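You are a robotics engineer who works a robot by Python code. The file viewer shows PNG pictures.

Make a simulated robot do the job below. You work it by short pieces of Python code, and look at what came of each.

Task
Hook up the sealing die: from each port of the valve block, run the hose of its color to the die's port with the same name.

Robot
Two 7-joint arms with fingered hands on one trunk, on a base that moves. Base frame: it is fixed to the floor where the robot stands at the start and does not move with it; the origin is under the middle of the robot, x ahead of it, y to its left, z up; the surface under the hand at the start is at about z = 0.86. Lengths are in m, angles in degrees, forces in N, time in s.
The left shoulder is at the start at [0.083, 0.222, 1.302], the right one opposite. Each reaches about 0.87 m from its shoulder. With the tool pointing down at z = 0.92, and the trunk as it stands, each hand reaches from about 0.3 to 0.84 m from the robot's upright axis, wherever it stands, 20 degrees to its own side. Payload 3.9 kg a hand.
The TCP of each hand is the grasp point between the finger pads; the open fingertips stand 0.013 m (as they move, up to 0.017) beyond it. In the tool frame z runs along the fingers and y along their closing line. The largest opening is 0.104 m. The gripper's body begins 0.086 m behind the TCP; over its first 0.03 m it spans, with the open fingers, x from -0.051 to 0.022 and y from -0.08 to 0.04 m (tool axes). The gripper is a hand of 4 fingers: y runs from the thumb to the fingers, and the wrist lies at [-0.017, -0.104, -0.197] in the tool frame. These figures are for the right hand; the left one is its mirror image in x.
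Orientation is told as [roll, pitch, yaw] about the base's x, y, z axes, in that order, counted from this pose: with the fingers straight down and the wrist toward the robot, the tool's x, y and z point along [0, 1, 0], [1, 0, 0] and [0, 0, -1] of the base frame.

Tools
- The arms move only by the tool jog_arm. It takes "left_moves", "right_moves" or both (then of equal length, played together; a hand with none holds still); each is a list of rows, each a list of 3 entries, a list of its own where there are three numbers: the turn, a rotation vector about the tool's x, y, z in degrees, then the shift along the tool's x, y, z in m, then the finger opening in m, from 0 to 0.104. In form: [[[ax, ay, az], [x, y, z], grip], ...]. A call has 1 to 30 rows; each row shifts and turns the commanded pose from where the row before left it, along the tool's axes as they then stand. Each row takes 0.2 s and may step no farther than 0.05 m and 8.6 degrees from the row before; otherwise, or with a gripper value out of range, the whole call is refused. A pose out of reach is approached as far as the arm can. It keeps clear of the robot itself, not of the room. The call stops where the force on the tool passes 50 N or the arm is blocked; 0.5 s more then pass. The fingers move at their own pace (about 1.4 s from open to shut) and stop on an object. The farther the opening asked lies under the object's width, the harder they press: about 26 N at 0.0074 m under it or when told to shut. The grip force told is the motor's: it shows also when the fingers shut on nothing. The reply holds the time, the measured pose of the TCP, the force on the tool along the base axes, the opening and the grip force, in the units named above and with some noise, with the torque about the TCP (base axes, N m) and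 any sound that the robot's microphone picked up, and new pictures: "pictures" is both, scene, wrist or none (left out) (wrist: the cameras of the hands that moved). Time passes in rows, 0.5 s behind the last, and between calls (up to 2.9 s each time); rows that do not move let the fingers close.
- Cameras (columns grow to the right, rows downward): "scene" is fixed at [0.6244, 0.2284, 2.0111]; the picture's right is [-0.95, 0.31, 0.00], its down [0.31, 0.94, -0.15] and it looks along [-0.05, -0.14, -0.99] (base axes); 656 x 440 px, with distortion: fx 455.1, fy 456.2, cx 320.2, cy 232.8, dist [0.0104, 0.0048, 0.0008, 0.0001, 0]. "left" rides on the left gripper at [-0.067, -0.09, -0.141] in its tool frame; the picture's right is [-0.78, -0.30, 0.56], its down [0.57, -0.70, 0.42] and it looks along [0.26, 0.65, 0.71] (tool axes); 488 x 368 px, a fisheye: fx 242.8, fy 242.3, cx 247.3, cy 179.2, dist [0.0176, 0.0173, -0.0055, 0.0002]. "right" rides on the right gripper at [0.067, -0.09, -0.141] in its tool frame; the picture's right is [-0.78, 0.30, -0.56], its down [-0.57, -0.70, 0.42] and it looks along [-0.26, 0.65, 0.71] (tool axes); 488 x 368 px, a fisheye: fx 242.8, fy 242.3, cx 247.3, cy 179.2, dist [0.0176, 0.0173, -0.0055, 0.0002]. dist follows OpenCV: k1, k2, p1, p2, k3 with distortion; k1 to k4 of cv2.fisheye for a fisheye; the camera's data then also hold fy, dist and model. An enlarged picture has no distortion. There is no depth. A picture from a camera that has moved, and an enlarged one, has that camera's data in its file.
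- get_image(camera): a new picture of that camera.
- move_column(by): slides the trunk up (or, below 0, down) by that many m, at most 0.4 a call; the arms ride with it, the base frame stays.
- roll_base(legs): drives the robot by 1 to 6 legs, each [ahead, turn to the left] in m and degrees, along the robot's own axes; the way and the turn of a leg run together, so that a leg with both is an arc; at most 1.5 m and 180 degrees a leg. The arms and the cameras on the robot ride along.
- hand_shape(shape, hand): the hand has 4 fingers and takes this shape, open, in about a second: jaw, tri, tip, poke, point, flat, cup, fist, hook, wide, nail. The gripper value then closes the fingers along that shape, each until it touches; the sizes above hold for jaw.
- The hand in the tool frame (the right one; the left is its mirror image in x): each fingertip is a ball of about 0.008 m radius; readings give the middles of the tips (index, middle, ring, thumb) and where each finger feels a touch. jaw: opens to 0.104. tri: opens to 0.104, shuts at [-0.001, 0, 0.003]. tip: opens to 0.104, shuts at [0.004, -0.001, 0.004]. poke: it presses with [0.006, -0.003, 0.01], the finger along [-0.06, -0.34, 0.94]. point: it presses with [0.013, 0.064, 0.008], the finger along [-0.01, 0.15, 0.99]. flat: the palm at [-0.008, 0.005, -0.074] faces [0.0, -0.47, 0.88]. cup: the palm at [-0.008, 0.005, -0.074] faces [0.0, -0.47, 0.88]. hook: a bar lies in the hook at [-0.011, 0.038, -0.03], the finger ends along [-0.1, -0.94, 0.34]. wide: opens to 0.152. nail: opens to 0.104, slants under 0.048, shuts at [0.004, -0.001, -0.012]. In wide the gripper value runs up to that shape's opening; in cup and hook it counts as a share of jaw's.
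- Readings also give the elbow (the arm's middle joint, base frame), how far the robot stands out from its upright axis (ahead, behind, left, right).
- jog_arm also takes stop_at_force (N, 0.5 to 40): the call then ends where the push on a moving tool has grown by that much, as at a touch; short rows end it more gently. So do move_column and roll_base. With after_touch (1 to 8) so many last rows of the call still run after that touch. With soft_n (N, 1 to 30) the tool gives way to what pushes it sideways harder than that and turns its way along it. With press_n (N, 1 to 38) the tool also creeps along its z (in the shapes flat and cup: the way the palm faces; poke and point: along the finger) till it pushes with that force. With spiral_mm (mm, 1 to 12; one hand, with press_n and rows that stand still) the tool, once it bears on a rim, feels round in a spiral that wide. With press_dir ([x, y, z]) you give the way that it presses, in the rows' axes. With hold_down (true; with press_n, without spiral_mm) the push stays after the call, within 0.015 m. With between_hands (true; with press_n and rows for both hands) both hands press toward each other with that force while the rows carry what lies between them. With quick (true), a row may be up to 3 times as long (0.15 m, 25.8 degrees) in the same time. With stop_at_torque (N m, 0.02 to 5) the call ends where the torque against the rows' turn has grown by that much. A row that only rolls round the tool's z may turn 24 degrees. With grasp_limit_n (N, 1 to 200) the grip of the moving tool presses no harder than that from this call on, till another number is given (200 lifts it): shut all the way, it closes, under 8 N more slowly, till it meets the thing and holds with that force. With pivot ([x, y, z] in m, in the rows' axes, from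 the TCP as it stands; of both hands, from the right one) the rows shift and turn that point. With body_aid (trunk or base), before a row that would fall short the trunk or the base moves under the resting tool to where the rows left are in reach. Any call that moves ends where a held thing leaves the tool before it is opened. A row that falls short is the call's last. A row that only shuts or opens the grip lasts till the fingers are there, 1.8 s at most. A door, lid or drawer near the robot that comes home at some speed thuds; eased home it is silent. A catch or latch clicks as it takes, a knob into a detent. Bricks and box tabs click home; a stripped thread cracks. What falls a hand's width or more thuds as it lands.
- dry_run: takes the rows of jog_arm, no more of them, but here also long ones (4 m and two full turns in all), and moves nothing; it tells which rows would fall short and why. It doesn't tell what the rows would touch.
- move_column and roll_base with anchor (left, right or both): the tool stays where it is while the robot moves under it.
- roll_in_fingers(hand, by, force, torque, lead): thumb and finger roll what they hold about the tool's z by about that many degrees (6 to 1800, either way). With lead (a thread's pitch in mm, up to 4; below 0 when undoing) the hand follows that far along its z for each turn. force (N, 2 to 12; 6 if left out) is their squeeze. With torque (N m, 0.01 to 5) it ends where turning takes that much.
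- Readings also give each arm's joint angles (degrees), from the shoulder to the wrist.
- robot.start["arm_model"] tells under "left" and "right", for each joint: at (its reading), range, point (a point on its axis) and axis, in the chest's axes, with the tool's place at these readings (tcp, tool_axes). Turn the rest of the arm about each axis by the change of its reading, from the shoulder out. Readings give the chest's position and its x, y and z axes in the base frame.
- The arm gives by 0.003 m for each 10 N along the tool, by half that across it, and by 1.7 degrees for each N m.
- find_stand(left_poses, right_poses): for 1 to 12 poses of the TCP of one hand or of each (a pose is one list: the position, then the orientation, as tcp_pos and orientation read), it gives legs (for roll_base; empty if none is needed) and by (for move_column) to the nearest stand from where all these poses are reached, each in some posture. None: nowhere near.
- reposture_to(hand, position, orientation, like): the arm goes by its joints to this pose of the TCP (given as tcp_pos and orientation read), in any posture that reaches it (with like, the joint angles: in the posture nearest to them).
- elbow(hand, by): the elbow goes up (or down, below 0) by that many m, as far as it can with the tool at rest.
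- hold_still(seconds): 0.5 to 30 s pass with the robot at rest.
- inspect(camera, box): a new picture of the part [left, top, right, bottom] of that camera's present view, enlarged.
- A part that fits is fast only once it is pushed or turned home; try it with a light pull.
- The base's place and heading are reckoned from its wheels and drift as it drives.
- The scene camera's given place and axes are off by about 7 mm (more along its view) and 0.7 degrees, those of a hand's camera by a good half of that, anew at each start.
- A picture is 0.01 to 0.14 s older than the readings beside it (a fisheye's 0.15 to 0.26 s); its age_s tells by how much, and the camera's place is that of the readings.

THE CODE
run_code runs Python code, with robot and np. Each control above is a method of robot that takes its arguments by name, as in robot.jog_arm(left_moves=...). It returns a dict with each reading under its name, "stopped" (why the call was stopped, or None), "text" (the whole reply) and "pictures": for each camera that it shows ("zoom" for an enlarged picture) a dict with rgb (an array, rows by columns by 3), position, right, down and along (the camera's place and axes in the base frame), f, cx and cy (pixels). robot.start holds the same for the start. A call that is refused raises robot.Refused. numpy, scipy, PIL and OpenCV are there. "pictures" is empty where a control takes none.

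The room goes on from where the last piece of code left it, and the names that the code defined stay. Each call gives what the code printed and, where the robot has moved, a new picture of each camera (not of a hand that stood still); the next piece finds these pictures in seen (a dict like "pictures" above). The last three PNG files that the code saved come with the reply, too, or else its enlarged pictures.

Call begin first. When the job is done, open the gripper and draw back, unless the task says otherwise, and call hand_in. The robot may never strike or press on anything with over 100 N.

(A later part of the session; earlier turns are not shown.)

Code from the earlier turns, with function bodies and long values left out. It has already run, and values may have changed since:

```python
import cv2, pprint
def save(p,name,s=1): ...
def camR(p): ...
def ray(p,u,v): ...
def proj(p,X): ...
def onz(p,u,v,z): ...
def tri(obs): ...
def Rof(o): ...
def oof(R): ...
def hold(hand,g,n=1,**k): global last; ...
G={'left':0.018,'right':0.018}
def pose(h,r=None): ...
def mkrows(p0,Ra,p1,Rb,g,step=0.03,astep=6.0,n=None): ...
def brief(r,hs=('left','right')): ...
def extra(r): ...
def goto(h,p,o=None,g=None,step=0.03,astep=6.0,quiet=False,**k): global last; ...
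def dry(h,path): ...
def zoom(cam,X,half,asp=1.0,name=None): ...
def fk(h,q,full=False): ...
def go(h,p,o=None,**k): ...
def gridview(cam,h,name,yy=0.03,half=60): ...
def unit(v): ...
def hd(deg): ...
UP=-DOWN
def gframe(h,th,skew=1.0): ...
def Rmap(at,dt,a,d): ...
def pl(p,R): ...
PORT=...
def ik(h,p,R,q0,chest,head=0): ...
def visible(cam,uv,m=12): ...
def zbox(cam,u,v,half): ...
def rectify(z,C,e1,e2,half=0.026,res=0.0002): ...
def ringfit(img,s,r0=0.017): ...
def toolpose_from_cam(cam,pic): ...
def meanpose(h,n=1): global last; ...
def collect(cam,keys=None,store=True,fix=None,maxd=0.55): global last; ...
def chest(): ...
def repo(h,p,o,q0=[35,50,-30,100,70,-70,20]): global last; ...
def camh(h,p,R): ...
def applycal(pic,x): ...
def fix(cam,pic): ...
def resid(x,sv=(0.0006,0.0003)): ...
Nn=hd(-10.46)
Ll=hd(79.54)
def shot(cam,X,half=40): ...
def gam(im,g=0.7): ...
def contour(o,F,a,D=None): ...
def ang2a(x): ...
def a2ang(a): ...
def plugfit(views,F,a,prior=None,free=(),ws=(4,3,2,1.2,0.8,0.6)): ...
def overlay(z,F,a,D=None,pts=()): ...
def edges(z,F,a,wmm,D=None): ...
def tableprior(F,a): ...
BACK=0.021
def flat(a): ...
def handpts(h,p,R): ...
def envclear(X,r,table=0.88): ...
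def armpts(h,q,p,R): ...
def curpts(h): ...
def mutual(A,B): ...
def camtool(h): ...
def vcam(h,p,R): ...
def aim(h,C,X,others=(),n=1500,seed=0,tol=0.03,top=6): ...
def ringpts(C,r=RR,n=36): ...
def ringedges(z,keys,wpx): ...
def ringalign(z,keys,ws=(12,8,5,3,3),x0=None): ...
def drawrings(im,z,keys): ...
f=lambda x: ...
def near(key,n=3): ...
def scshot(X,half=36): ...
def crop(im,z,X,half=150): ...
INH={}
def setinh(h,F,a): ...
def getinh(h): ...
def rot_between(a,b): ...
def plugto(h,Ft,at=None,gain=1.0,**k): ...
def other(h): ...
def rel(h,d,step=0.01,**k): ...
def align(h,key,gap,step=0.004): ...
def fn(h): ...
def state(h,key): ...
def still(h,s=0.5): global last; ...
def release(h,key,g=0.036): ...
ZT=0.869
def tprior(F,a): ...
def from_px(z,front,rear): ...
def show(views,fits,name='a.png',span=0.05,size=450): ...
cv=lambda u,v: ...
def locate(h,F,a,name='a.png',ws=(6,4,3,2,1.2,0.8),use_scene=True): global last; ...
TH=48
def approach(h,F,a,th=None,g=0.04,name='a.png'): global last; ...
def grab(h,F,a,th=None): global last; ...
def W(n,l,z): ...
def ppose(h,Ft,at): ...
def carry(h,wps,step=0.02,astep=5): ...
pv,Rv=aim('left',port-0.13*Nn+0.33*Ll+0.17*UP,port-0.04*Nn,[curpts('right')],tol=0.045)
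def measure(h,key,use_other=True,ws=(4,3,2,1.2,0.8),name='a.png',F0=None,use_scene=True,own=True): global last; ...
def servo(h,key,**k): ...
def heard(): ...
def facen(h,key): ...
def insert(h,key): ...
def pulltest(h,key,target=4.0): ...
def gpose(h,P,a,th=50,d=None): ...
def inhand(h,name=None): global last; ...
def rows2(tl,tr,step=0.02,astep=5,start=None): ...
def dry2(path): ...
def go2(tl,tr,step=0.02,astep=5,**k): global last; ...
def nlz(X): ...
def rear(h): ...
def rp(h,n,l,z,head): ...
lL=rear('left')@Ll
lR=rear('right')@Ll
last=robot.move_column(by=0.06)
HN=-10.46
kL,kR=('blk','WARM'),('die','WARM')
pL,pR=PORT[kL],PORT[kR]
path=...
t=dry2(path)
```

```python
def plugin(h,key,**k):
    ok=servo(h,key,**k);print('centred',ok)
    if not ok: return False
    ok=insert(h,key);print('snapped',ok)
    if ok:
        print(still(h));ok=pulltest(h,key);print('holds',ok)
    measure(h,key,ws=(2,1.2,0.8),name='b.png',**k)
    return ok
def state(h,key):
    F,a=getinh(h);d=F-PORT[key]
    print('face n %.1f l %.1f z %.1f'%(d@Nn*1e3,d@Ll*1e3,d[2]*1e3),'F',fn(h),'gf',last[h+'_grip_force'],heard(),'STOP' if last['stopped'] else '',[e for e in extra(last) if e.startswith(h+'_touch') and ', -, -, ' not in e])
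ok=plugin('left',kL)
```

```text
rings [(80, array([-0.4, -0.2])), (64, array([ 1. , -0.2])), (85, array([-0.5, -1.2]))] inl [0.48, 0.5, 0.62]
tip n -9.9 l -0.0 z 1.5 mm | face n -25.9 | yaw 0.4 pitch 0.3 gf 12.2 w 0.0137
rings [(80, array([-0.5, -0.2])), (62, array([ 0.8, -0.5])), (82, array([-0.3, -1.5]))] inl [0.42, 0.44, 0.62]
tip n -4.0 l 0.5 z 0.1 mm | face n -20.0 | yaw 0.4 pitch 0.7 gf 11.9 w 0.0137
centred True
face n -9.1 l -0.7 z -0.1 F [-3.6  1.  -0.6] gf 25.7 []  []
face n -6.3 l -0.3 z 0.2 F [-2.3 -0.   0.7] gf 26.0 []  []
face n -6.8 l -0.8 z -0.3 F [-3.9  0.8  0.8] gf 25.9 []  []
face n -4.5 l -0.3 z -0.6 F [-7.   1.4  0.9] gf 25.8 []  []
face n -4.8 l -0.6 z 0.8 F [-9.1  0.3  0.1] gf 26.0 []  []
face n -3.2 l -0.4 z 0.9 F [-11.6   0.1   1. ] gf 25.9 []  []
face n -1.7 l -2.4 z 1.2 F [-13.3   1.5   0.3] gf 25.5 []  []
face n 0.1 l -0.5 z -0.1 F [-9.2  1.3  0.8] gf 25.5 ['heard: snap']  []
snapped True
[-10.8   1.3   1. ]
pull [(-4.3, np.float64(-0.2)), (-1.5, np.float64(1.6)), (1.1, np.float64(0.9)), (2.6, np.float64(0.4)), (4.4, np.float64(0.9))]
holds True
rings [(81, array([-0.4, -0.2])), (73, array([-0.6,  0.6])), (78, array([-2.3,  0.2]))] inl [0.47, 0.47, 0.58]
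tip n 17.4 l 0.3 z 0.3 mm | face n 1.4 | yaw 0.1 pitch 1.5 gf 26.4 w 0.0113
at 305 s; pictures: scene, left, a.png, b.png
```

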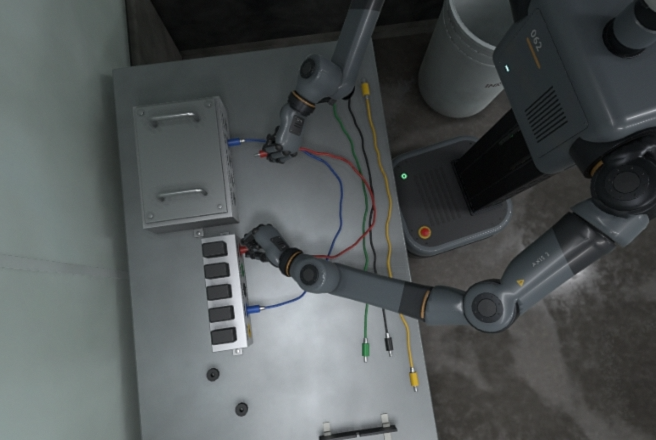

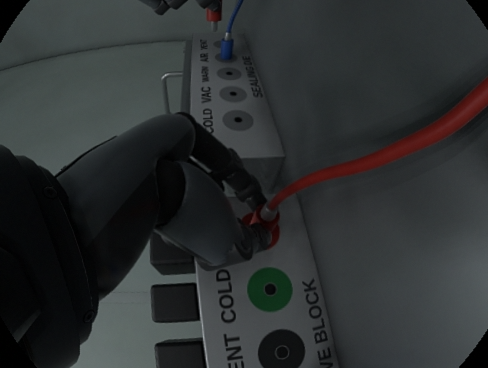

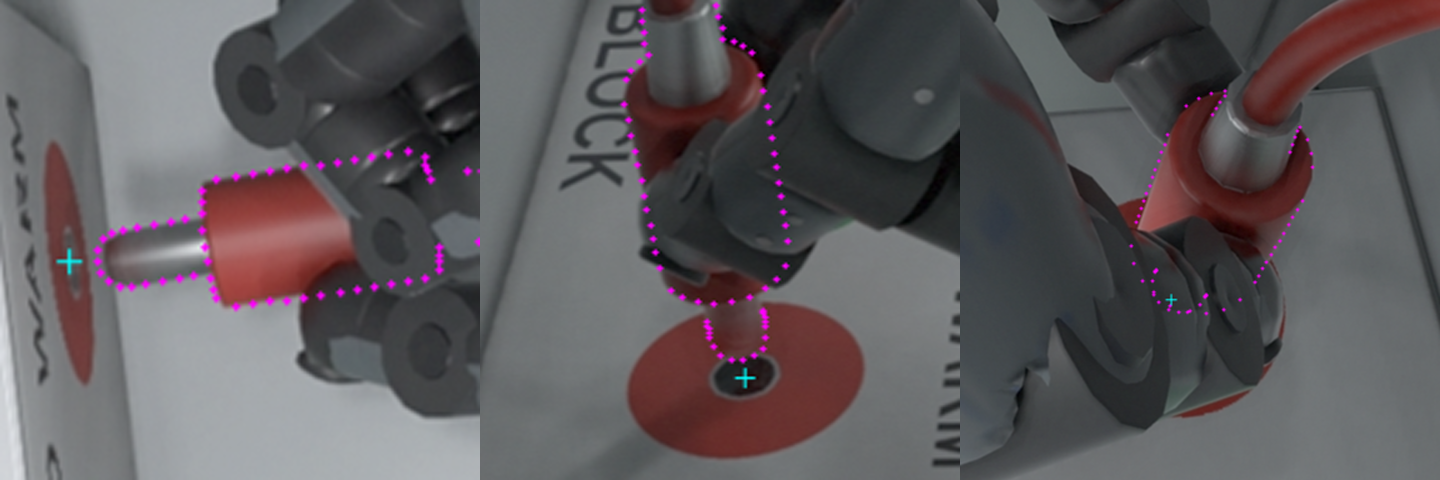

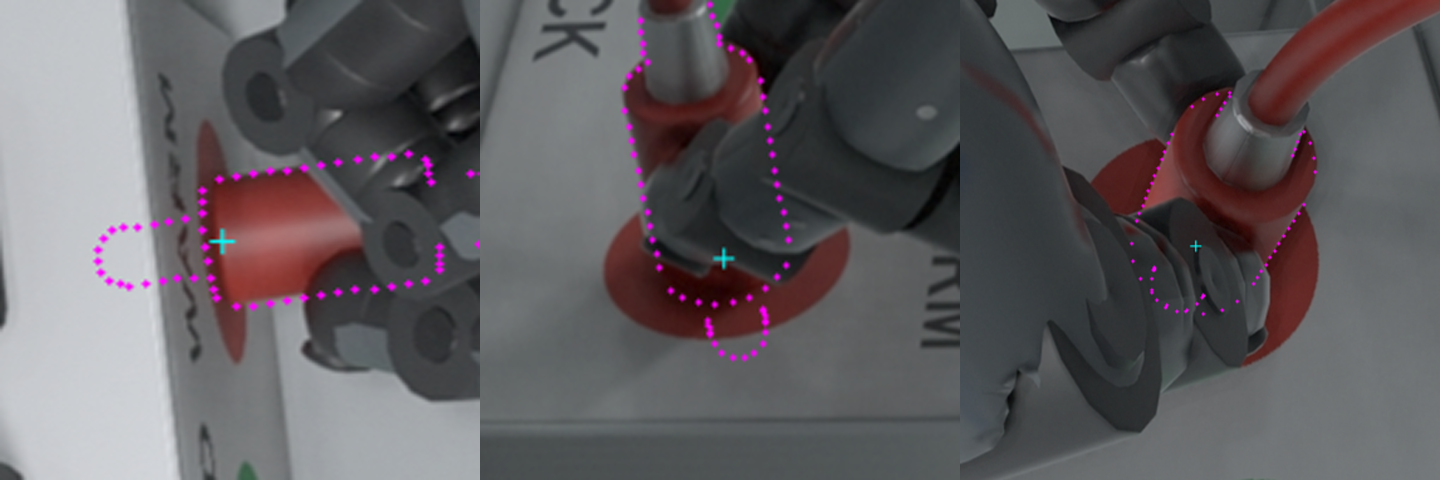

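```python
release('left',kL,g=0.032)
VL0=(pv-PORT['die','AIR'],Rv.copy())
pv2=VL0[0]+pR+0.01*UP
print(envclear(*handpts('left',pv2,VL0[1])),mutual(handpts('left',pv2,VL0[1]),curpts('right')))
go('left',pose('left')[0]+0.04*UP+0.02*Ll,None,quiet=True)
print(dry('left',[(pv2,VL0[1])]))
```

```text
before release [-5.1  2.7  2.7]
open 0.0338 [-0.3  0.3  0.3] ['right_touch: [[0.0066, 0.0073, 0.0027], -, -, [0.0018, -0.0084, 0.0026]]']
None ['right_touch: [[0.0065, 0.009, 0.003], -, -, [0.0018, -0.0077, 0.0032]]']
0.043137283002115695 0.16033679087286423
left hand would fall short: row 1 (row 1: the arm is stretched; short by 0.004 m and 2.0 degrees; the last pose is in reach with the trunk moved by -0.05 m; with body_aid the robot looks for a place from which the rows are in reach)
left fingertips at the last pose, as now bent (base frame): [[0.729, 0.018, 1.039], [0.739, 0.068, 1.069], [0.756, 0.078, 1.076], [0.739, 0.058, 1.016]]
at 315 s; pictures: scene, left
```

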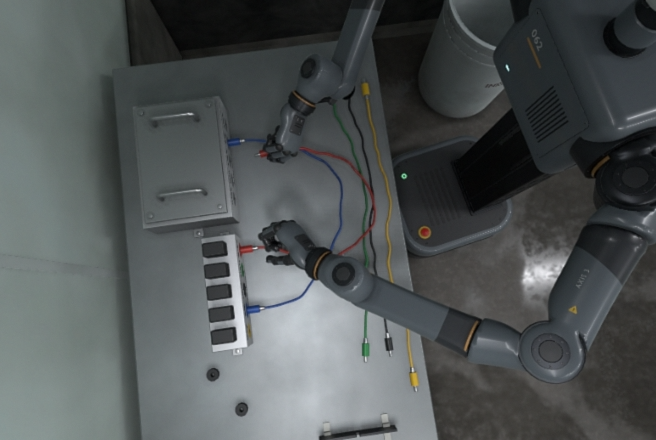

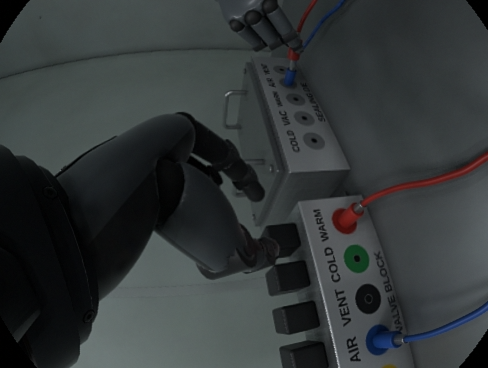

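```python
VL0=(np.array([0.715,0.05,1.035])-pR,Rof([30,-25,-92]))
pv2=VL0[0]+pR
print(proj(vcam('left',pv2,VL0[1]),pR-0.03*Nn),envclear(*handpts('left',pv2,VL0[1])),mutual(handpts('left',pv2,VL0[1]),curpts('right')))
go('left',pv2,VL0[1],g=0.018)
plugto('right',pR-0.045*Nn,Nn,step=0.01,stop_at_force=4)
F,a,V=measure('right',kR,ws=(5,4,3,2,1.2,0.8))
```

```text
[345.9537 142.4775] 0.06220412519175947 0.14799307008736945
left [0.7152 0.0484 1.0346] [30.3, -24.7, -92.4] F [0.0, -0.6, 0.0] w 0.0159 gf 0.2 q [71.9, 49.5, -92.8, 67.3, 6.5, 32.8, 44.3]
['right_touch: [[0.0071, 0.0082, 0.0032], -, -, [0.0021, -0.0093, 0.002]]', "left joints allow a turn about the tool's z of: [260.0, -250.0]"]
right [ 0.6561 -0.1489  0.9081] [-45.0, -6.5, 74.0] F [-0.1, -0.6, 0.2] w 0.0143 gf 26.0 q [32.0, 53.6, -60.4, 95.7, 10.5, -16.0, -1.6]
['right_touch: [[0.0071, 0.0087, 0.0034], -, -, [0.0024, -0.0091, 0.003]]', "right joints allow a turn about the tool's z of: [50.0, -50.0]"]
rings [(102, array([-0.2, -0. ])), (103, array([-1.6, -0.9])), (123, array([ 1.4, -1.2]))] inl [0.3, 0.44, 0.58]
tip n -30.0 l 5.6 z -4.0 mm | face n -45.9 | yaw 6.8 pitch -4.0 gf 25.8 w 0.0143
at 319 s; pictures: scene, right, left, a.png
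```

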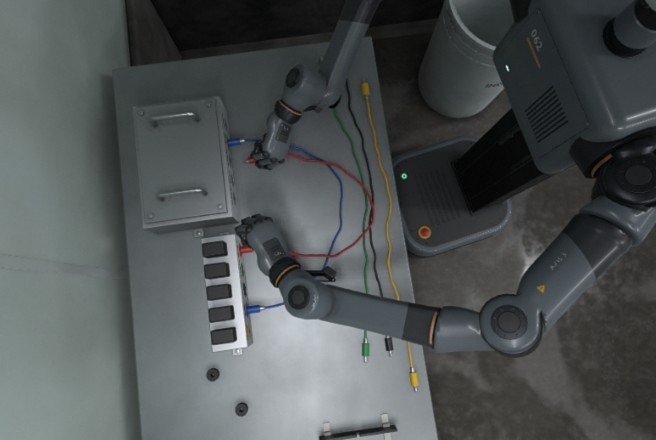

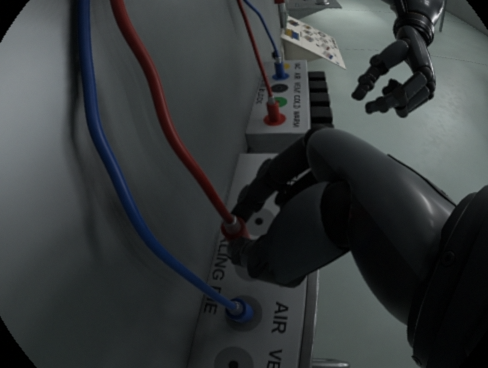

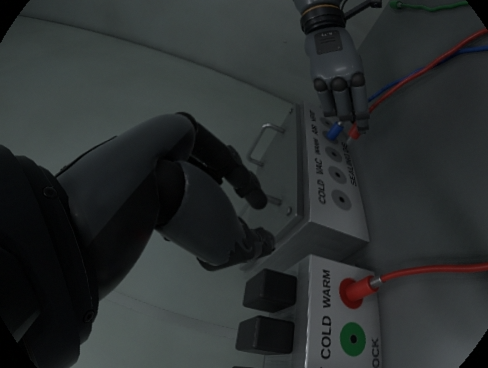

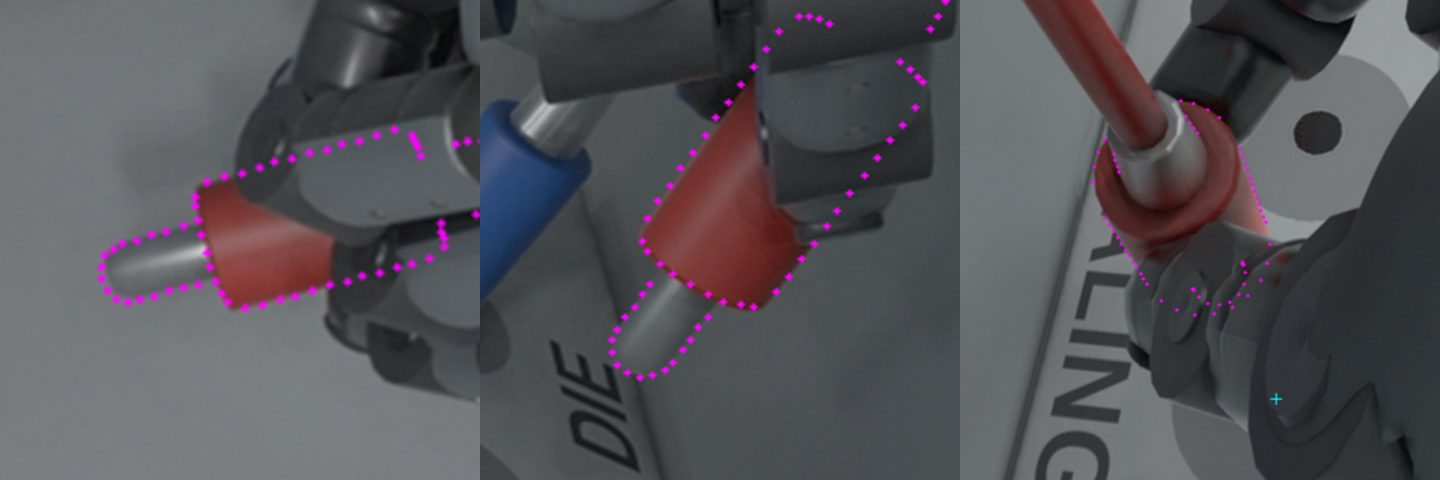

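```python
ok=plugin('right',kR)
```

```text
rings [(105, array([-0.2, -0.1])), (102, array([-1.6, -0.8])), (137, array([ 0.6, -1.5]))] inl [0.39, 0.45, 0.59]
tip n -10.2 l -0.4 z -0.1 mm | face n -26.2 | yaw -0.2 pitch 0.8 gf 25.8 w 0.0143
rings [(105, array([-0.2, -0. ])), (99, array([-1.8, -1. ])), (135, array([0.7, 0.4]))] inl [0.36, 0.45, 0.56]
tip n -3.9 l -0.3 z 0.2 mm | face n -19.8 | yaw -0.4 pitch 1.0 gf 26.0 w 0.0143
centred True
face n -8.9 l -0.7 z -0.5 F [-4.   0.5  0.1] gf 25.4 []  []
face n -7.8 l -0.5 z 0.4 F [-3.8  0.2 -0.1] gf 25.7 []  []
face n -6.5 l -0.2 z -0.8 F [-4.4  1.5  0.4] gf 26.7 []  []
face n -5.2 l -0.0 z -0.1 F [-6.2  0.6 -0.4] gf 25.9 []  []
face n -4.5 l 1.2 z -1.3 F [-9.  -0.   0.7] gf 25.7 []  []
face n -3.8 l 1.5 z -1.3 F [-10.4   0.8   0.6] gf 26.1 []  []
face n -2.1 l 0.8 z -0.0 F [-13.1   0.7   1.4] gf 26.3 []  []
face n 1.9 l 0.4 z 0.5 F [-10.   -0.6   1.4] gf 26.5 ['heard: snap']  []
snapped True
[-9.8 -0.   0.5]
pull [(-5.0, np.float64(1.7)), (-2.6, np.float64(1.4)), (-1.1, np.float64(1.2)), (-0.5, np.float64(1.3)), (2.7, np.float64(1.0)), (5.4, np.float64(0.1))]
holds True
rings [(98, array([-0.2, -0.1])), (75, array([-1.2, -0.2])), (134, array([-1.1, -1.8]))] inl [0.32, 0.5, 0.61]
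tip n 16.2 l -0.1 z 0.3 mm | face n 0.2 | yaw -0.2 pitch 0.6 gf 25.9 w 0.0145
at 337 s; pictures: scene, right, a.png, b.png
```

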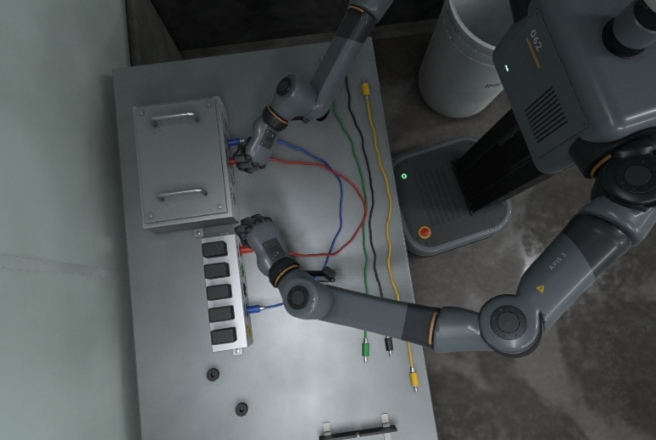

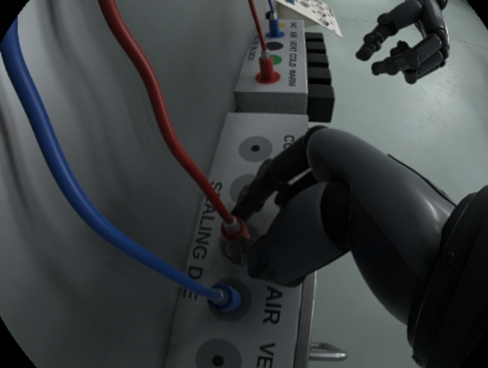

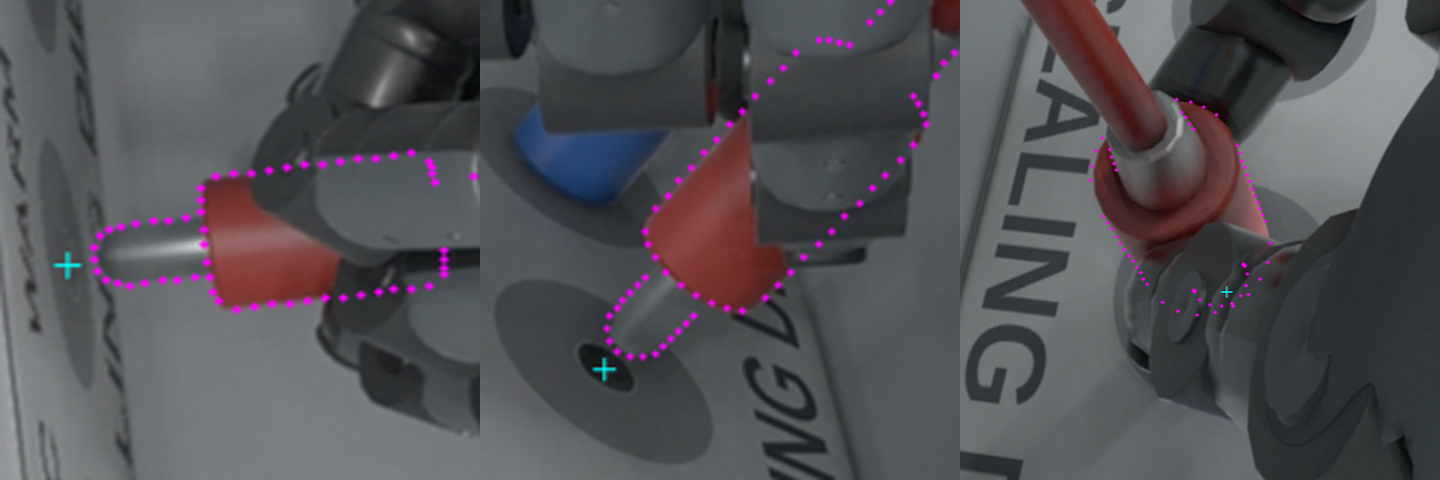

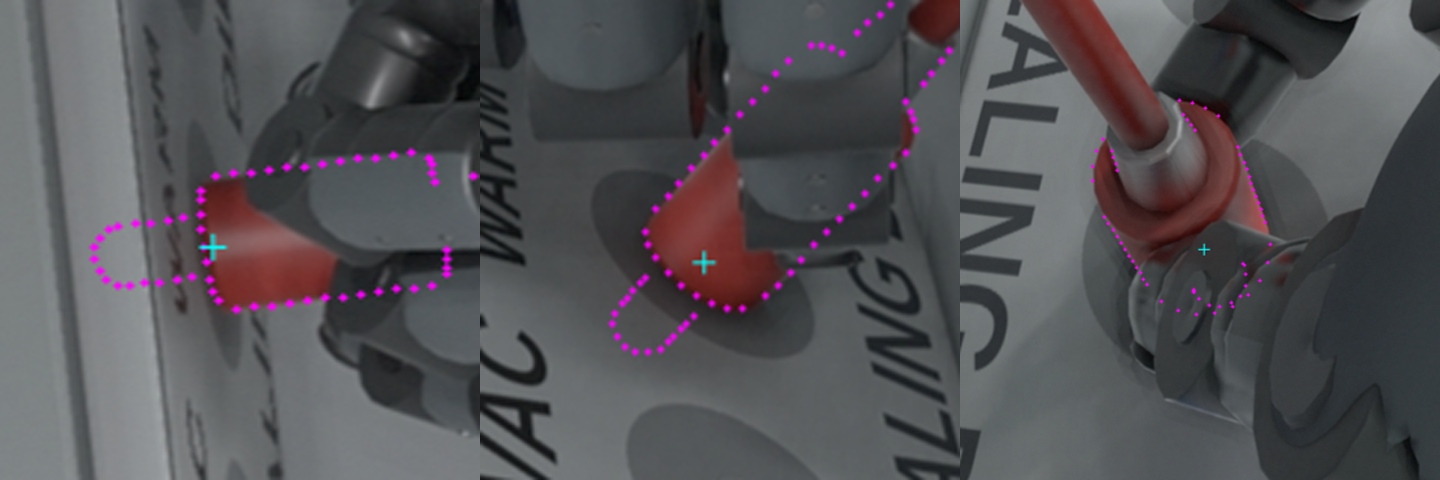

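```python
release('right',kR,g=0.032)
go('left',[0.66,0.2,1.06],[20,-15,-60],quiet=True)
last=robot.elbow(hand='left',by=-0.08)
go('left',[0.60,0.42,1.0],[15,-10,-5])
go('right',[0.58,-0.3,1.0],[-30,-10,20],quiet=True)
last=robot.elbow(hand='right',by=-0.06)
go('right',[0.50,-0.42,0.98],[-15,-10,-10])
print(last['left_elbow'],last['right_elbow'])
z=robot.inspect(camera='scene',box=[120,20,440,430])['pictures']['zoom'];save(z,'a.png',1.5)
```

```text
before release [-3.9 -0.1  0. ]
open 0.0298 [-0.6  0.1  0.2] []
None []
left [0.5977 0.4216 0.9997] [14.9, -10.2, -5.0] F [0.2, 0.0, -0.6] w 0.0156 gf 0.0 q [61.1, 96.4, -92.9, 111.7, 20.2, -30.5, 74.0]
["left joints allow a turn about the tool's z of: [20.0, -130.0]"]
right [ 0.5001 -0.4201  0.9802] [-15.3, -9.7, -10.0] F [1.1, -0.3, 0.1] w 0.0297 gf 0.0 q [-11.4, 40.1, -1.6, 124.7, 5.5, -70.4, 27.7]
["right joints allow a turn about the tool's z of: [200.0, -240.0]"]
[0.1612, 0.4973, 1.3283] [0.0411, -0.4084, 1.056]
at 358 s; pictures: scene, right, left, a.png
```

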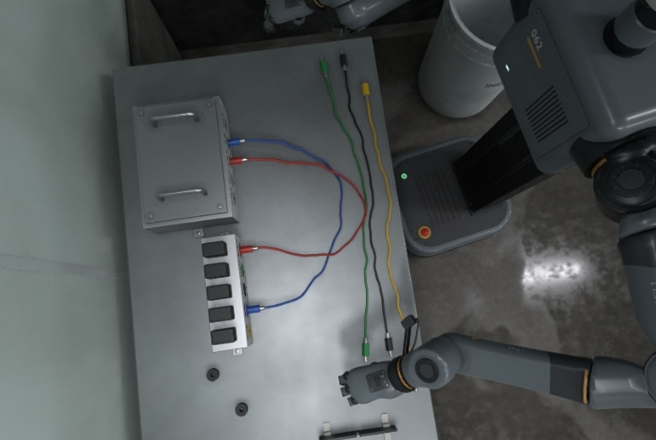

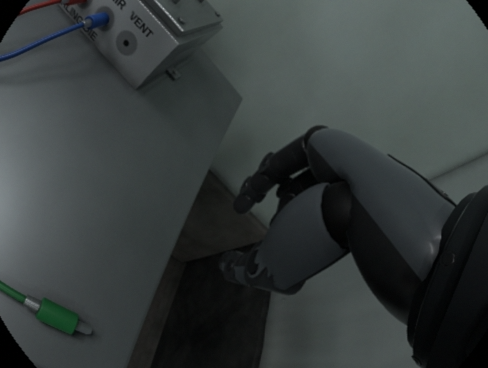

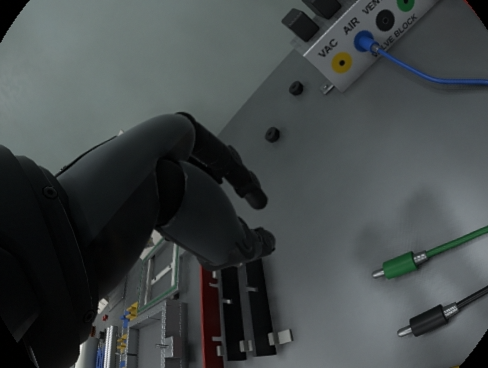

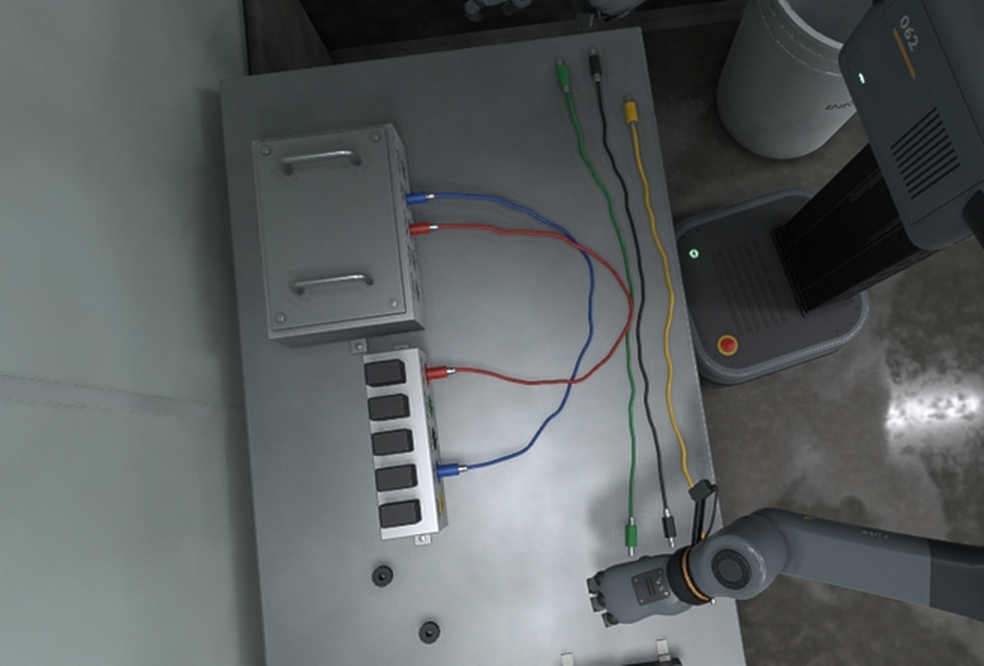

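```python
def px(u,v,z=z,s=1.5): return onz(fix('scene',z),u/s,v/s,ZT)
def guess(front,rear,z,s=1.5):
    A=px(*front,z,s);B=px(*rear,z,s);a=unit(A-B);return (A+B)/2+a*0.015,a
FL,aL=locate('left',*guess((631,547),(631,525),z),name='a.png')
FR,aR=locate('right',*guess((561,66),(565,86),z),name='b.png')
last=robot.elbow(hand='left',by=-0.2);brief(last,['left']);print(last['left_elbow'])
for h,F,a in (('left',FL,aL),('right',FR,aR)):
    p,R=gpose(h,F-BACK*a,a,TH);print(dry(h,[(p+0.08*UP,R),(p,R)]))
    q,e,m,pts=ik(h,p,R,last[h+'_joint angles'],chest());print(q.round(),e,m,pts[3],pts[5])
```

```text
plug [0.5544 0.3955 0.8657] [70.9  1.1] [0.65, 0.5]
plug [ 0.4129 -0.3547  0.8669] [-94.7   0.4] [0.21, 0.67]
left [0.5978 0.4209 1.0002] [14.9, -10.1, -5.1] F [0.1, 0.0, 0.4] w 0.0156 gf 0.1 q [4.6, 60.2, -11.8, 110.2, 27.9, -55.5, 24.9]
[0.1163, 0.4681, 1.1309]
every row is in reach
left fingertips at the last pose, as now bent (base frame): [[0.565, 0.369, 0.864], [0.535, 0.35, 0.909], [0.53, 0.358, 0.927], [0.532, 0.38, 0.866]]
[ -3.  38. -28. 100. -33. -56.  30.] 7.89817715004678e-05 44.27893482429053 [0.079  0.3901 1.0387] [0.3997 0.2695 1.0003]
every row is in reach
right fingertips at the last pose, as now bent (base frame): [[0.438, -0.337, 0.865], [0.411, -0.306, 0.91], [0.404, -0.312, 0.929], [0.39, -0.332, 0.866]]
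[-19.  15. -26. 109. -58. -76.  32.] 0.0002458911593009646 35.116303029861825 [-0.0041 -0.2828  0.9999] [ 0.3223 -0.1769  1.0015]
at 362 s; pictures: scene, a.png, b.png
```

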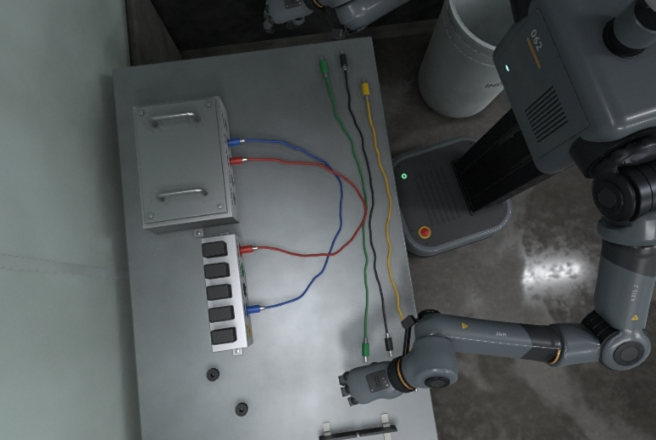

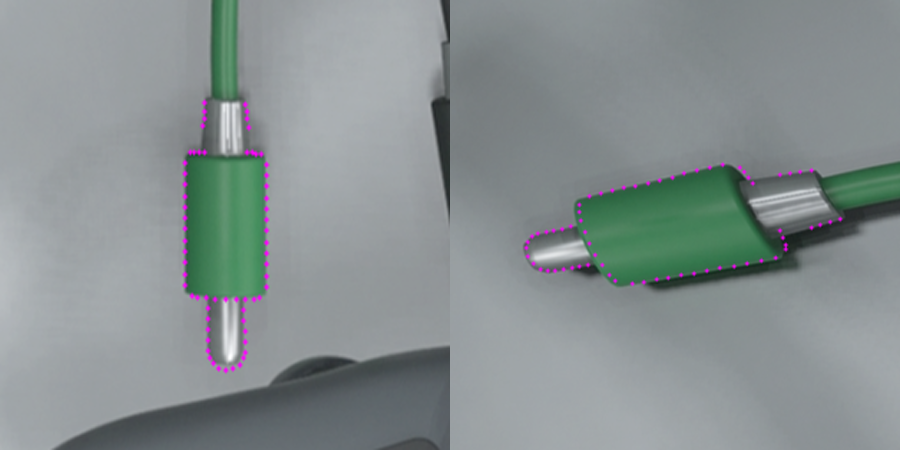

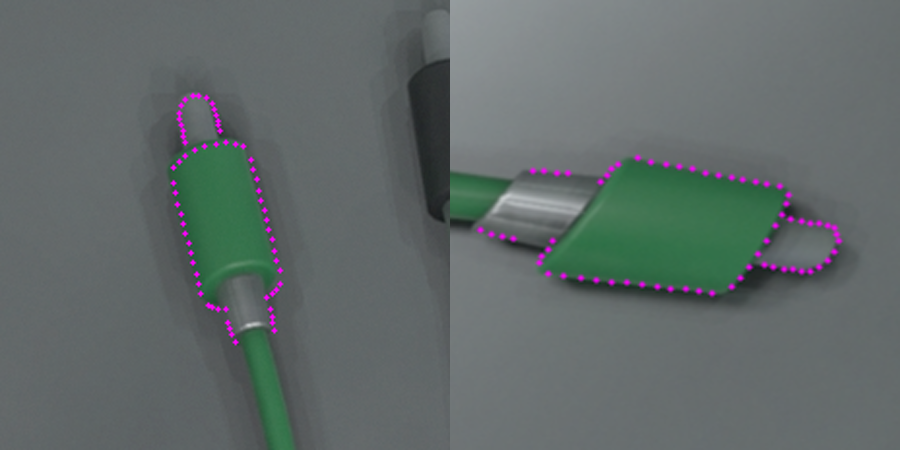

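```python
FL[2]=0.8685;FR[2]=0.8685
FL,aL=approach('left',FL,aL,g=0.036,name='a.png')
FR,aR=approach('right',FR,aR,g=0.036,name='b.png')
```

```text
elbow [0.1053, 0.4428, 1.0898] q [2.0, 53.3, -32.0, 113.6, -18.9, -67.5, 30.7]
refit [0.5556 0.3953 0.8691] [ 1.1847 -0.1646  0.6394] [70.7  0.3] [0.74] elbow [0.0975, 0.4328, 1.0768]
elbow [0.0493, -0.3785, 1.0337] q [-9.2, 35.8, -34.9, 124.1, -40.5, -97.3, 33.8]
refit [ 0.4145 -0.3574  0.8683] [ 1.6434 -2.69   -0.1733] [-94.3  -0.2] [0.7] elbow [0.0435, -0.3788, 1.0298]
at 371 s; pictures: scene, right, left, a.png, b.png
```

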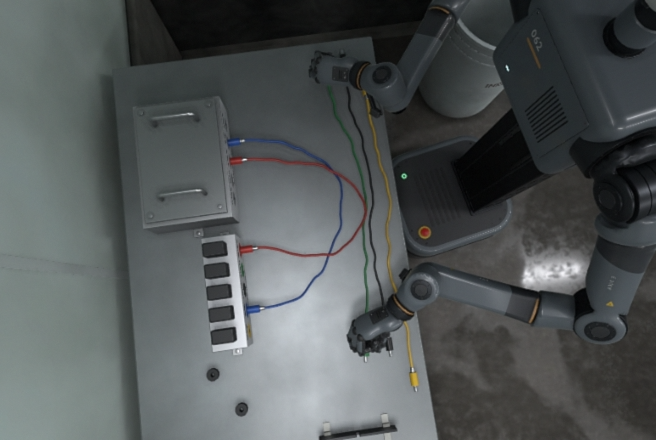

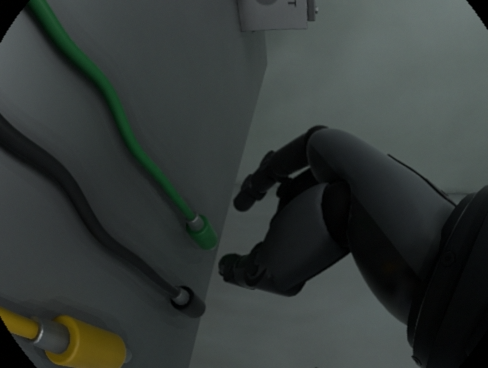

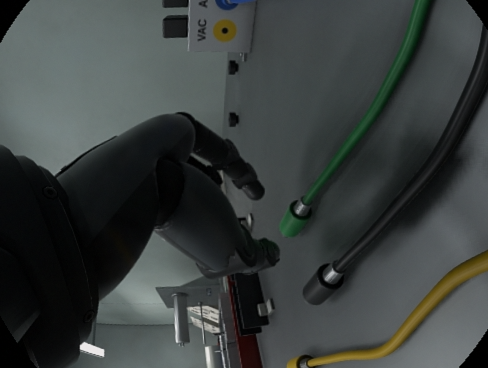

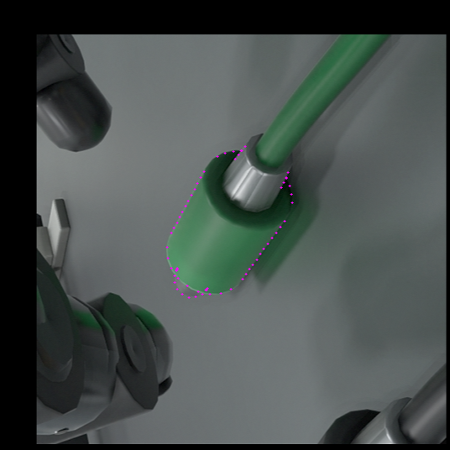

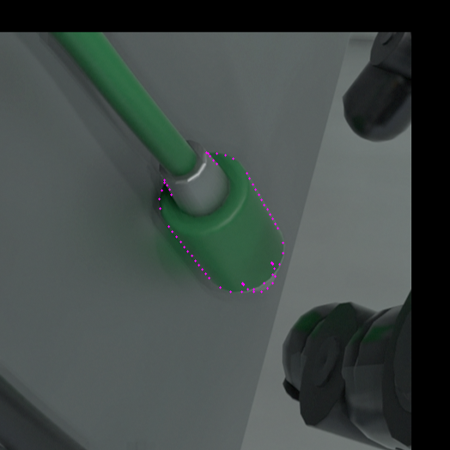

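```python
def grab(h,F,a,th=None,lift=0.0):
    global last
    th=th or TH
    p,R=gpose(h,F-BACK*a,a,th)
    goto(h,p+0.013*UP,R,step=0.01,quiet=True,stop_at_force=3);assert not last['stopped'],last['text']
    goto(h,p-0.006*UP,R,step=0.002,stop_at_force=3,quiet=True)
    pp,RR=pose(h);tips=[pp+RR@np.array(last[h+'_fingertips'][i]) for i in (0,3)]
    tch=lambda:[e for e in extra(last) if e.startswith(h+'_touch')]
    print('touch at',((pp-p)*1e3).round(1),'tips above axis',[float(round((t[2]-F[2])*1e3,1)) for t in tips],tch(),last[h+'_ft_force'])
    assert (pp-p)[2]<0.005,'stopped high'
    G[h]=0.02;hold(h,0.02,1);G[h]=0.0;hold(h,0.0,3)
    print('closed',last[h+'_width'],last[h+'_grip_force'],tch())
    setinh(h,F,a)
    if lift:
        rel(h,lift*UP,step=0.008,quiet=True)
        print('lifted',last[h+'_width'],last[h+'_grip_force'],last[h+'_ft_force'],tch(),last['stopped'])
def rel2(dl,dr=None,**k):
    dr=dl if dr is None else dr
    pl_,Rl=pose('left');pr_,Rr=pose('right');go2((pl_+dl,Rl),(pr_+dr,Rr),**k)
grab('right',FR-0.0015*aR,aR)
grab('left',FL,aL)
rel2(0.04*UP,step=0.008)
vl=inhand('left');vr=inhand('right')
save(np.hstack([overlay(vl,*getinh('left')),overlay(vr,*getinh('right'))]),'a.png')
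print(nlz(rear('left')),nlz(rear('right')),np.linalg.norm(rear('left')-rear('right')))
```

```text
touch at [1.4 1.7 1.8] tips above axis [0.5, 0.7] ['right_touch: [[0.0129, 0.0259, 0.0137], -, -, [0.0036, -0.0309, 0.0133]]'] [-0.7, 0.0, 1.3]
closed 0.0132 25.8 ['right_touch: [[0.0059, 0.0073, 0.0041], -, -, [-0.0007, -0.0085, 0.0027]]']
touch at [-0.5  1.4  0.5] tips above axis [-0.7, 0.4] ['left_touch: [[-0.0133, 0.0265, 0.0134], -, -, [-0.0037, -0.0315, 0.0133]]'] [0.0, -0.1, 0.7]
closed 0.0165 18.4 ['left_touch: [[-0.0071, 0.0092, 0.0047], -, -, [-0.0012, -0.0087, 0.0031]]']
left [0.5486 0.3773 0.9147] w 0.0149 gf 26.1 [-0.   0.1 -0.1] q [  0.  50. -33. 108. -24. -63.  34.] elb [0.1  0.44 1.08]
right [ 0.4171 -0.335   0.9145] w 0.0124 gf 25.6 [-0.6  0.3 -0.8] q [-10.  35. -36. 118. -42. -93.  38.] elb [ 0.04 -0.38  1.03]
left inhand shift [ 0.2 -0.  -0.7] [72.1 -3.5] [0.27] face ahead 20.9 below 2.0 gf 26.4
right inhand shift [ 2.4 -2.2  1.2] [-96.5   1.4] [0.59] face ahead 22.8 below 1.1 gf 25.8
[0.4688 0.4492 0.91  ] [ 0.4712 -0.234   0.907 ] 0.683185684741716
at 385 s; pictures: scene, right, left, a.png
```

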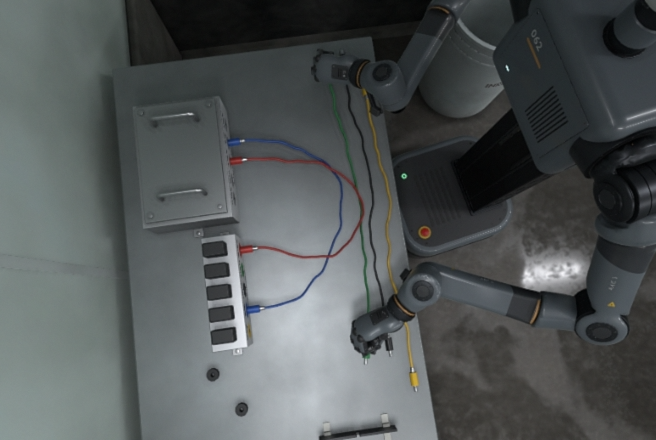

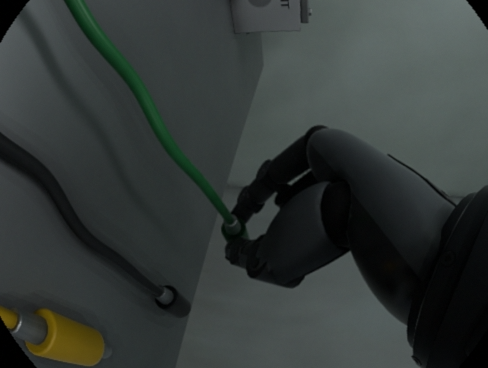

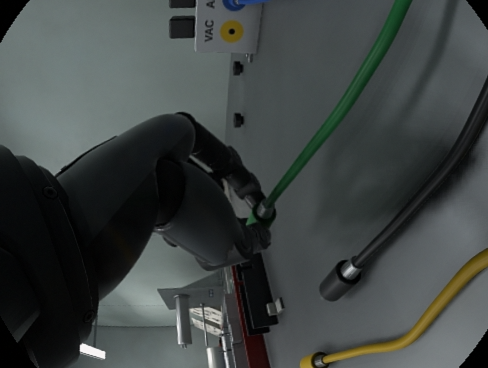

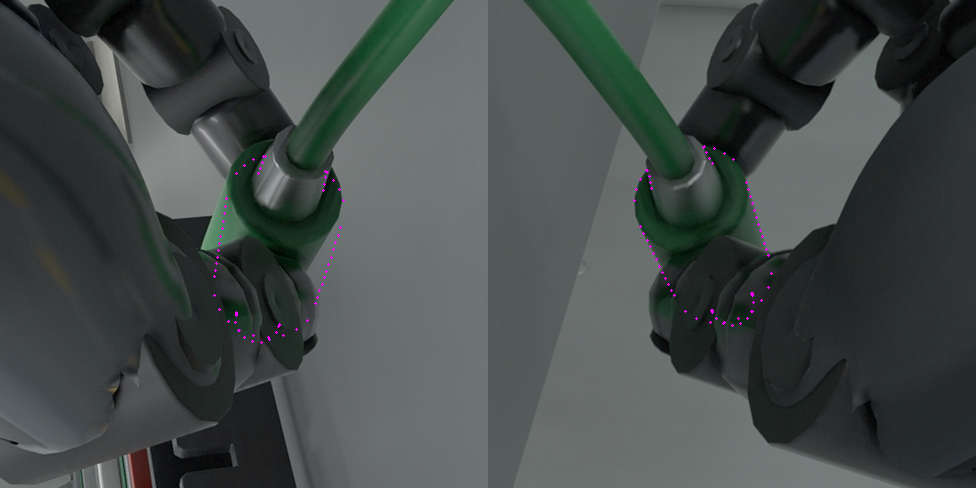

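```python
def inhand(h,name=None):
    global last
    last=robot.hold_still(seconds=0.5)
    v=shot(h,pose(h)[0],50);F,a=getinh(h);p,R=pose(h);at,dt,M=gframe(h,TH);Fn=p+R@(M+0.022*at);an=R@at;d=R@dt;t=np.cross(an,d)
    best=None
    for F0,a0 in [(F,a),(Fn,an)]+[(Fn+0.0025*(i*d+j*t),an) for i,j in ((1,0),(-1,0),(0,1),(0,-1))]:
        F2,a2,_,inl=plugfit([v],F0,a0,prior=lambda F_,a_:np.r_[(F_-Fn)/0.003,(a_-an)/0.1],ws=(2.5,1.5,0.8))
        if best is None or inl[0]>best[2][0]: best=(F2,a2,inl)
    F2,a2,inl=best;setinh(h,F2,a2);dd=INH[h][0]-M
    print(h,'inhand',np.degrees(a2ang(a2)).round(1),inl,'face ahead %.1f below %.1f'%(dd@at*1e3,dd@dt*1e3),'gf',last[h+'_grip_force'])
    if name: show([v],[(F2,a2)],name,span=0.035)
    return v
vl=inhand('left');save(overlay(vl,*getinh('left')),'a.png')
last=robot.move_column(by=0.04)
lL=rear('left')@Ll;lR=rear('right')@Ll
path=[(rp('left',0.39,lL,0.955,55),rp('right',0.39,lR,0.955,-75))]
t=dry2(path);print(t)
if t.startswith('every'):
    for tl,tr in path: go2(tl,tr,step=0.012,astep=4)
```

```text
left inhand [69.3  2.5] [0.65] face ahead 20.9 below -0.7 gf 25.9
every row is in reach
left fingertips at the last pose, as now bent (base frame): [[0.484, 0.381, 0.954], [0.453, 0.364, 1.008], [0.452, 0.374, 1.026], [0.462, 0.397, 0.957]]
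right fingertips at the last pose, as now bent (base frame): [[0.356, -0.315, 0.956], [0.33, -0.288, 1.009], [0.327, -0.297, 1.027], [0.331, -0.324, 0.959]]
left [0.4725 0.3895 0.9602] w 0.0144 gf 26.0 [-0.7  0.3 -0.1] q [-22.  66. -23. 121. -26. -44.  39.] elb [0.01 0.48 1.2 ]
right [ 0.344  -0.3202  0.9601] w 0.0125 gf 26.4 [ 0.  -0.6 -0.9] q [-31.  55. -38. 134. -48. -74.  45.] elb [-0.04 -0.45  1.16]
at 389 s; pictures: scene, right, left, a.png
```

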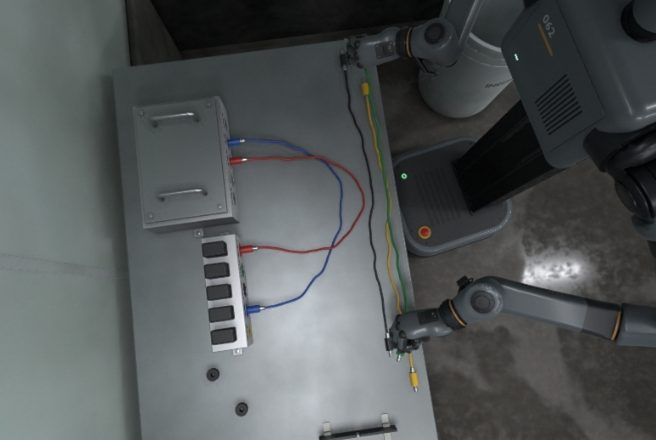

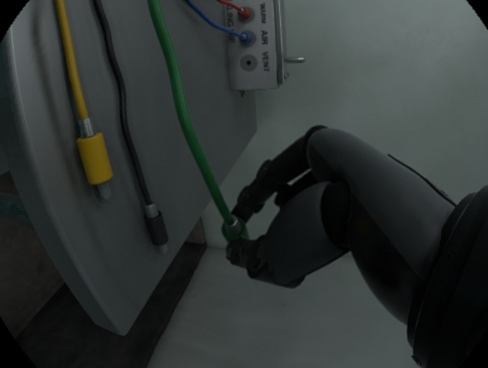

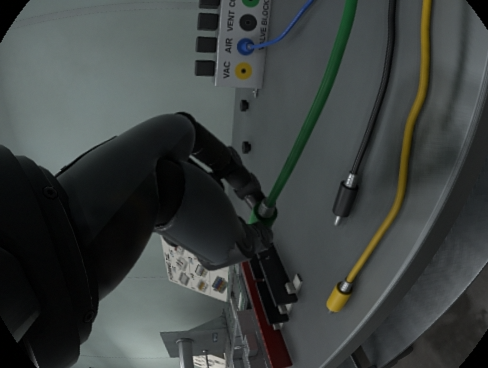

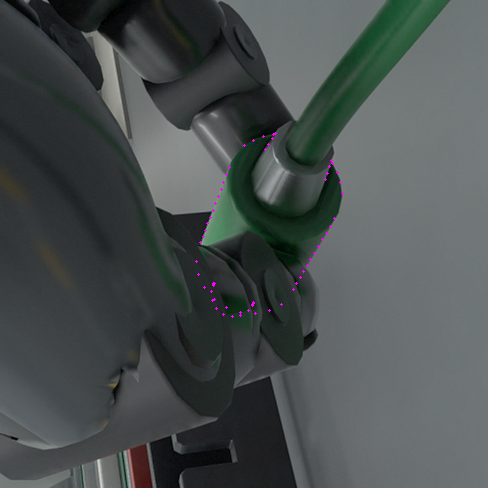

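```python
kL,kR=('blk','COLD'),('die','COLD');pL,pR=PORT[kL],PORT[kR]
path=[(rp('left',0.56,0.44,1.01,30),rp('right',0.55,-0.235,1.03,-45))]
t=dry2(path);assert t.startswith('every'),t
go2(*path[0],step=0.015,astep=4)
last=robot.move_column(by=-0.05)
path=[(rp('left',0.62,0.38,0.955,HN),rp('right',0.60,-0.27,1.0,HN)),(rp('left',0.645,pL@Ll,0.94,HN),rp('right',0.62,-0.27,1.01,HN))]
t=dry2(path);assert t.startswith('every'),t
for tl,tr in path: go2(tl,tr,step=0.015,astep=4)
print(proj(vcam('right',*pose('right')),pL))
```

```text
left [0.6517 0.3456 1.0166] w 0.0144 gf 26.1 [-0.3 -0.4  0.1] q [ 20.  73. -45. 103.   8. -22.  15.] elb [0.16 0.49 1.23]
right [ 0.5113 -0.345   1.0384] w 0.0124 gf 25.8 [ 0.   0.3 -0.7] q [-17.  79. -20. 129. -13. -38.  33.] elb [ 0.05 -0.5   1.25]
left [0.7002 0.2595 0.9618] w 0.0153 gf 11.5 [ 0.2 -0.4  0. ] q [ 64.  69. -98.  76.  15.  29.  11.] elb [0.27 0.44 1.25]
right [ 0.562  -0.3817  1.0083] w 0.0124 gf 25.9 [ 0.   0.3 -0.4] q [ -9.  90. -22. 105.  -7.  17.  25.] elb [ 0.08 -0.51  1.26]
left [0.7008 0.218  0.9555] w 0.0021 gf 0.0 [-0.1 -0.8  0.2] q [ 63.  66. -95.  79.  15.  23.  11.] elb [0.28 0.44 1.24]
right [ 0.5678 -0.3815  1.0113] w 0.0124 gf 26.1 [ 0.  -0.1 -0.1] q [ -6.  90. -24. 104.  -7.  18.  26.] elb [ 0.08 -0.51  1.26]
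stopped in row 5 (left hand): the held thing left the tool; the commanded pose is now the measured one []
[241.7582  69.6701]
at 399 s; pictures: scene, right, left
```

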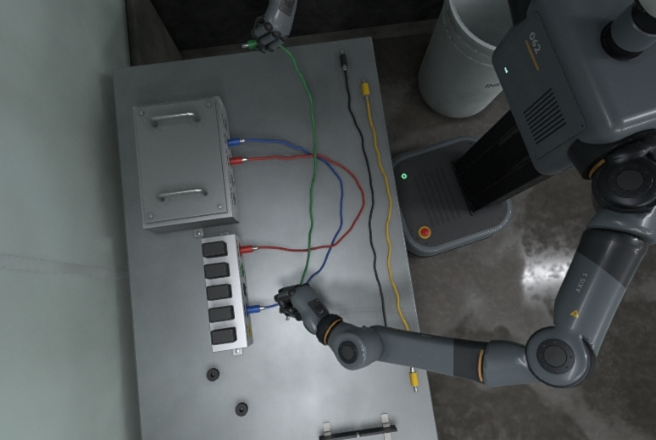

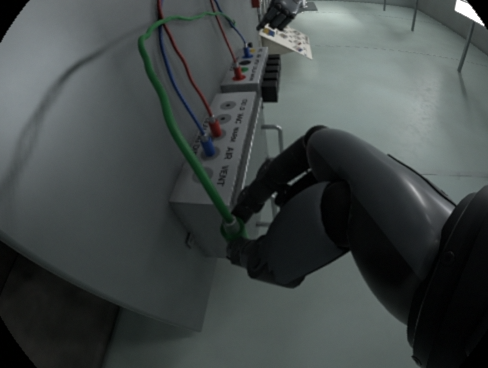

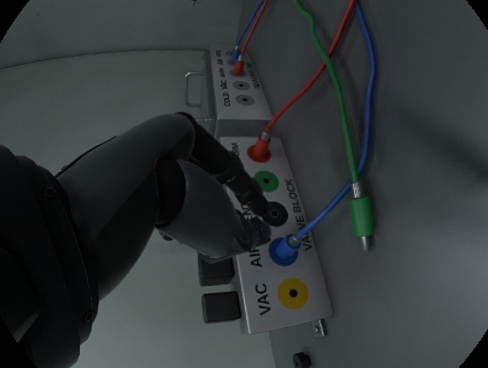

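```python
print(last['text'].split('\n')[-1],heard())
vl0=shot('left',np.array([0.66,0.25,0.87]),70)
G['left']=0.036
go('left',[0.68,0.40,1.0],[20,-10,-30])
last=robot.hold_still(seconds=0.5)
s_=scshot(np.array([0.67,0.24,0.87]),40);v1=shot('left',np.array([0.67,0.25,0.87]),60)
save(np.hstack([gam(cv2.resize(s_['rgb'],(720,488))),gam(v1['rgb']),gam(vl0['rgb'])]),'a.png');print(s_['rgb'].shape)
```

```text
stopped in row 5 (left hand): the held thing left the tool; the commanded pose is now the measured one []
left [0.6774 0.4003 0.9981] [19.8, -10.1, -29.6] F [-0.5, -0.5, 0.9] w 0.0351 gf 0.0 q [70.7, 84.8, -98.6, 94.9, 42.6, -11.7, 36.4]
['right_touch: [[0.007, 0.0074, 0.0042], -, -, [0.0019, -0.0084, 0.0032]]', "left joints allow a turn about the tool's z of: [0.0, -190.0]"]
(444, 656, 3)
at 402 s; pictures: scene, left, a.png
```

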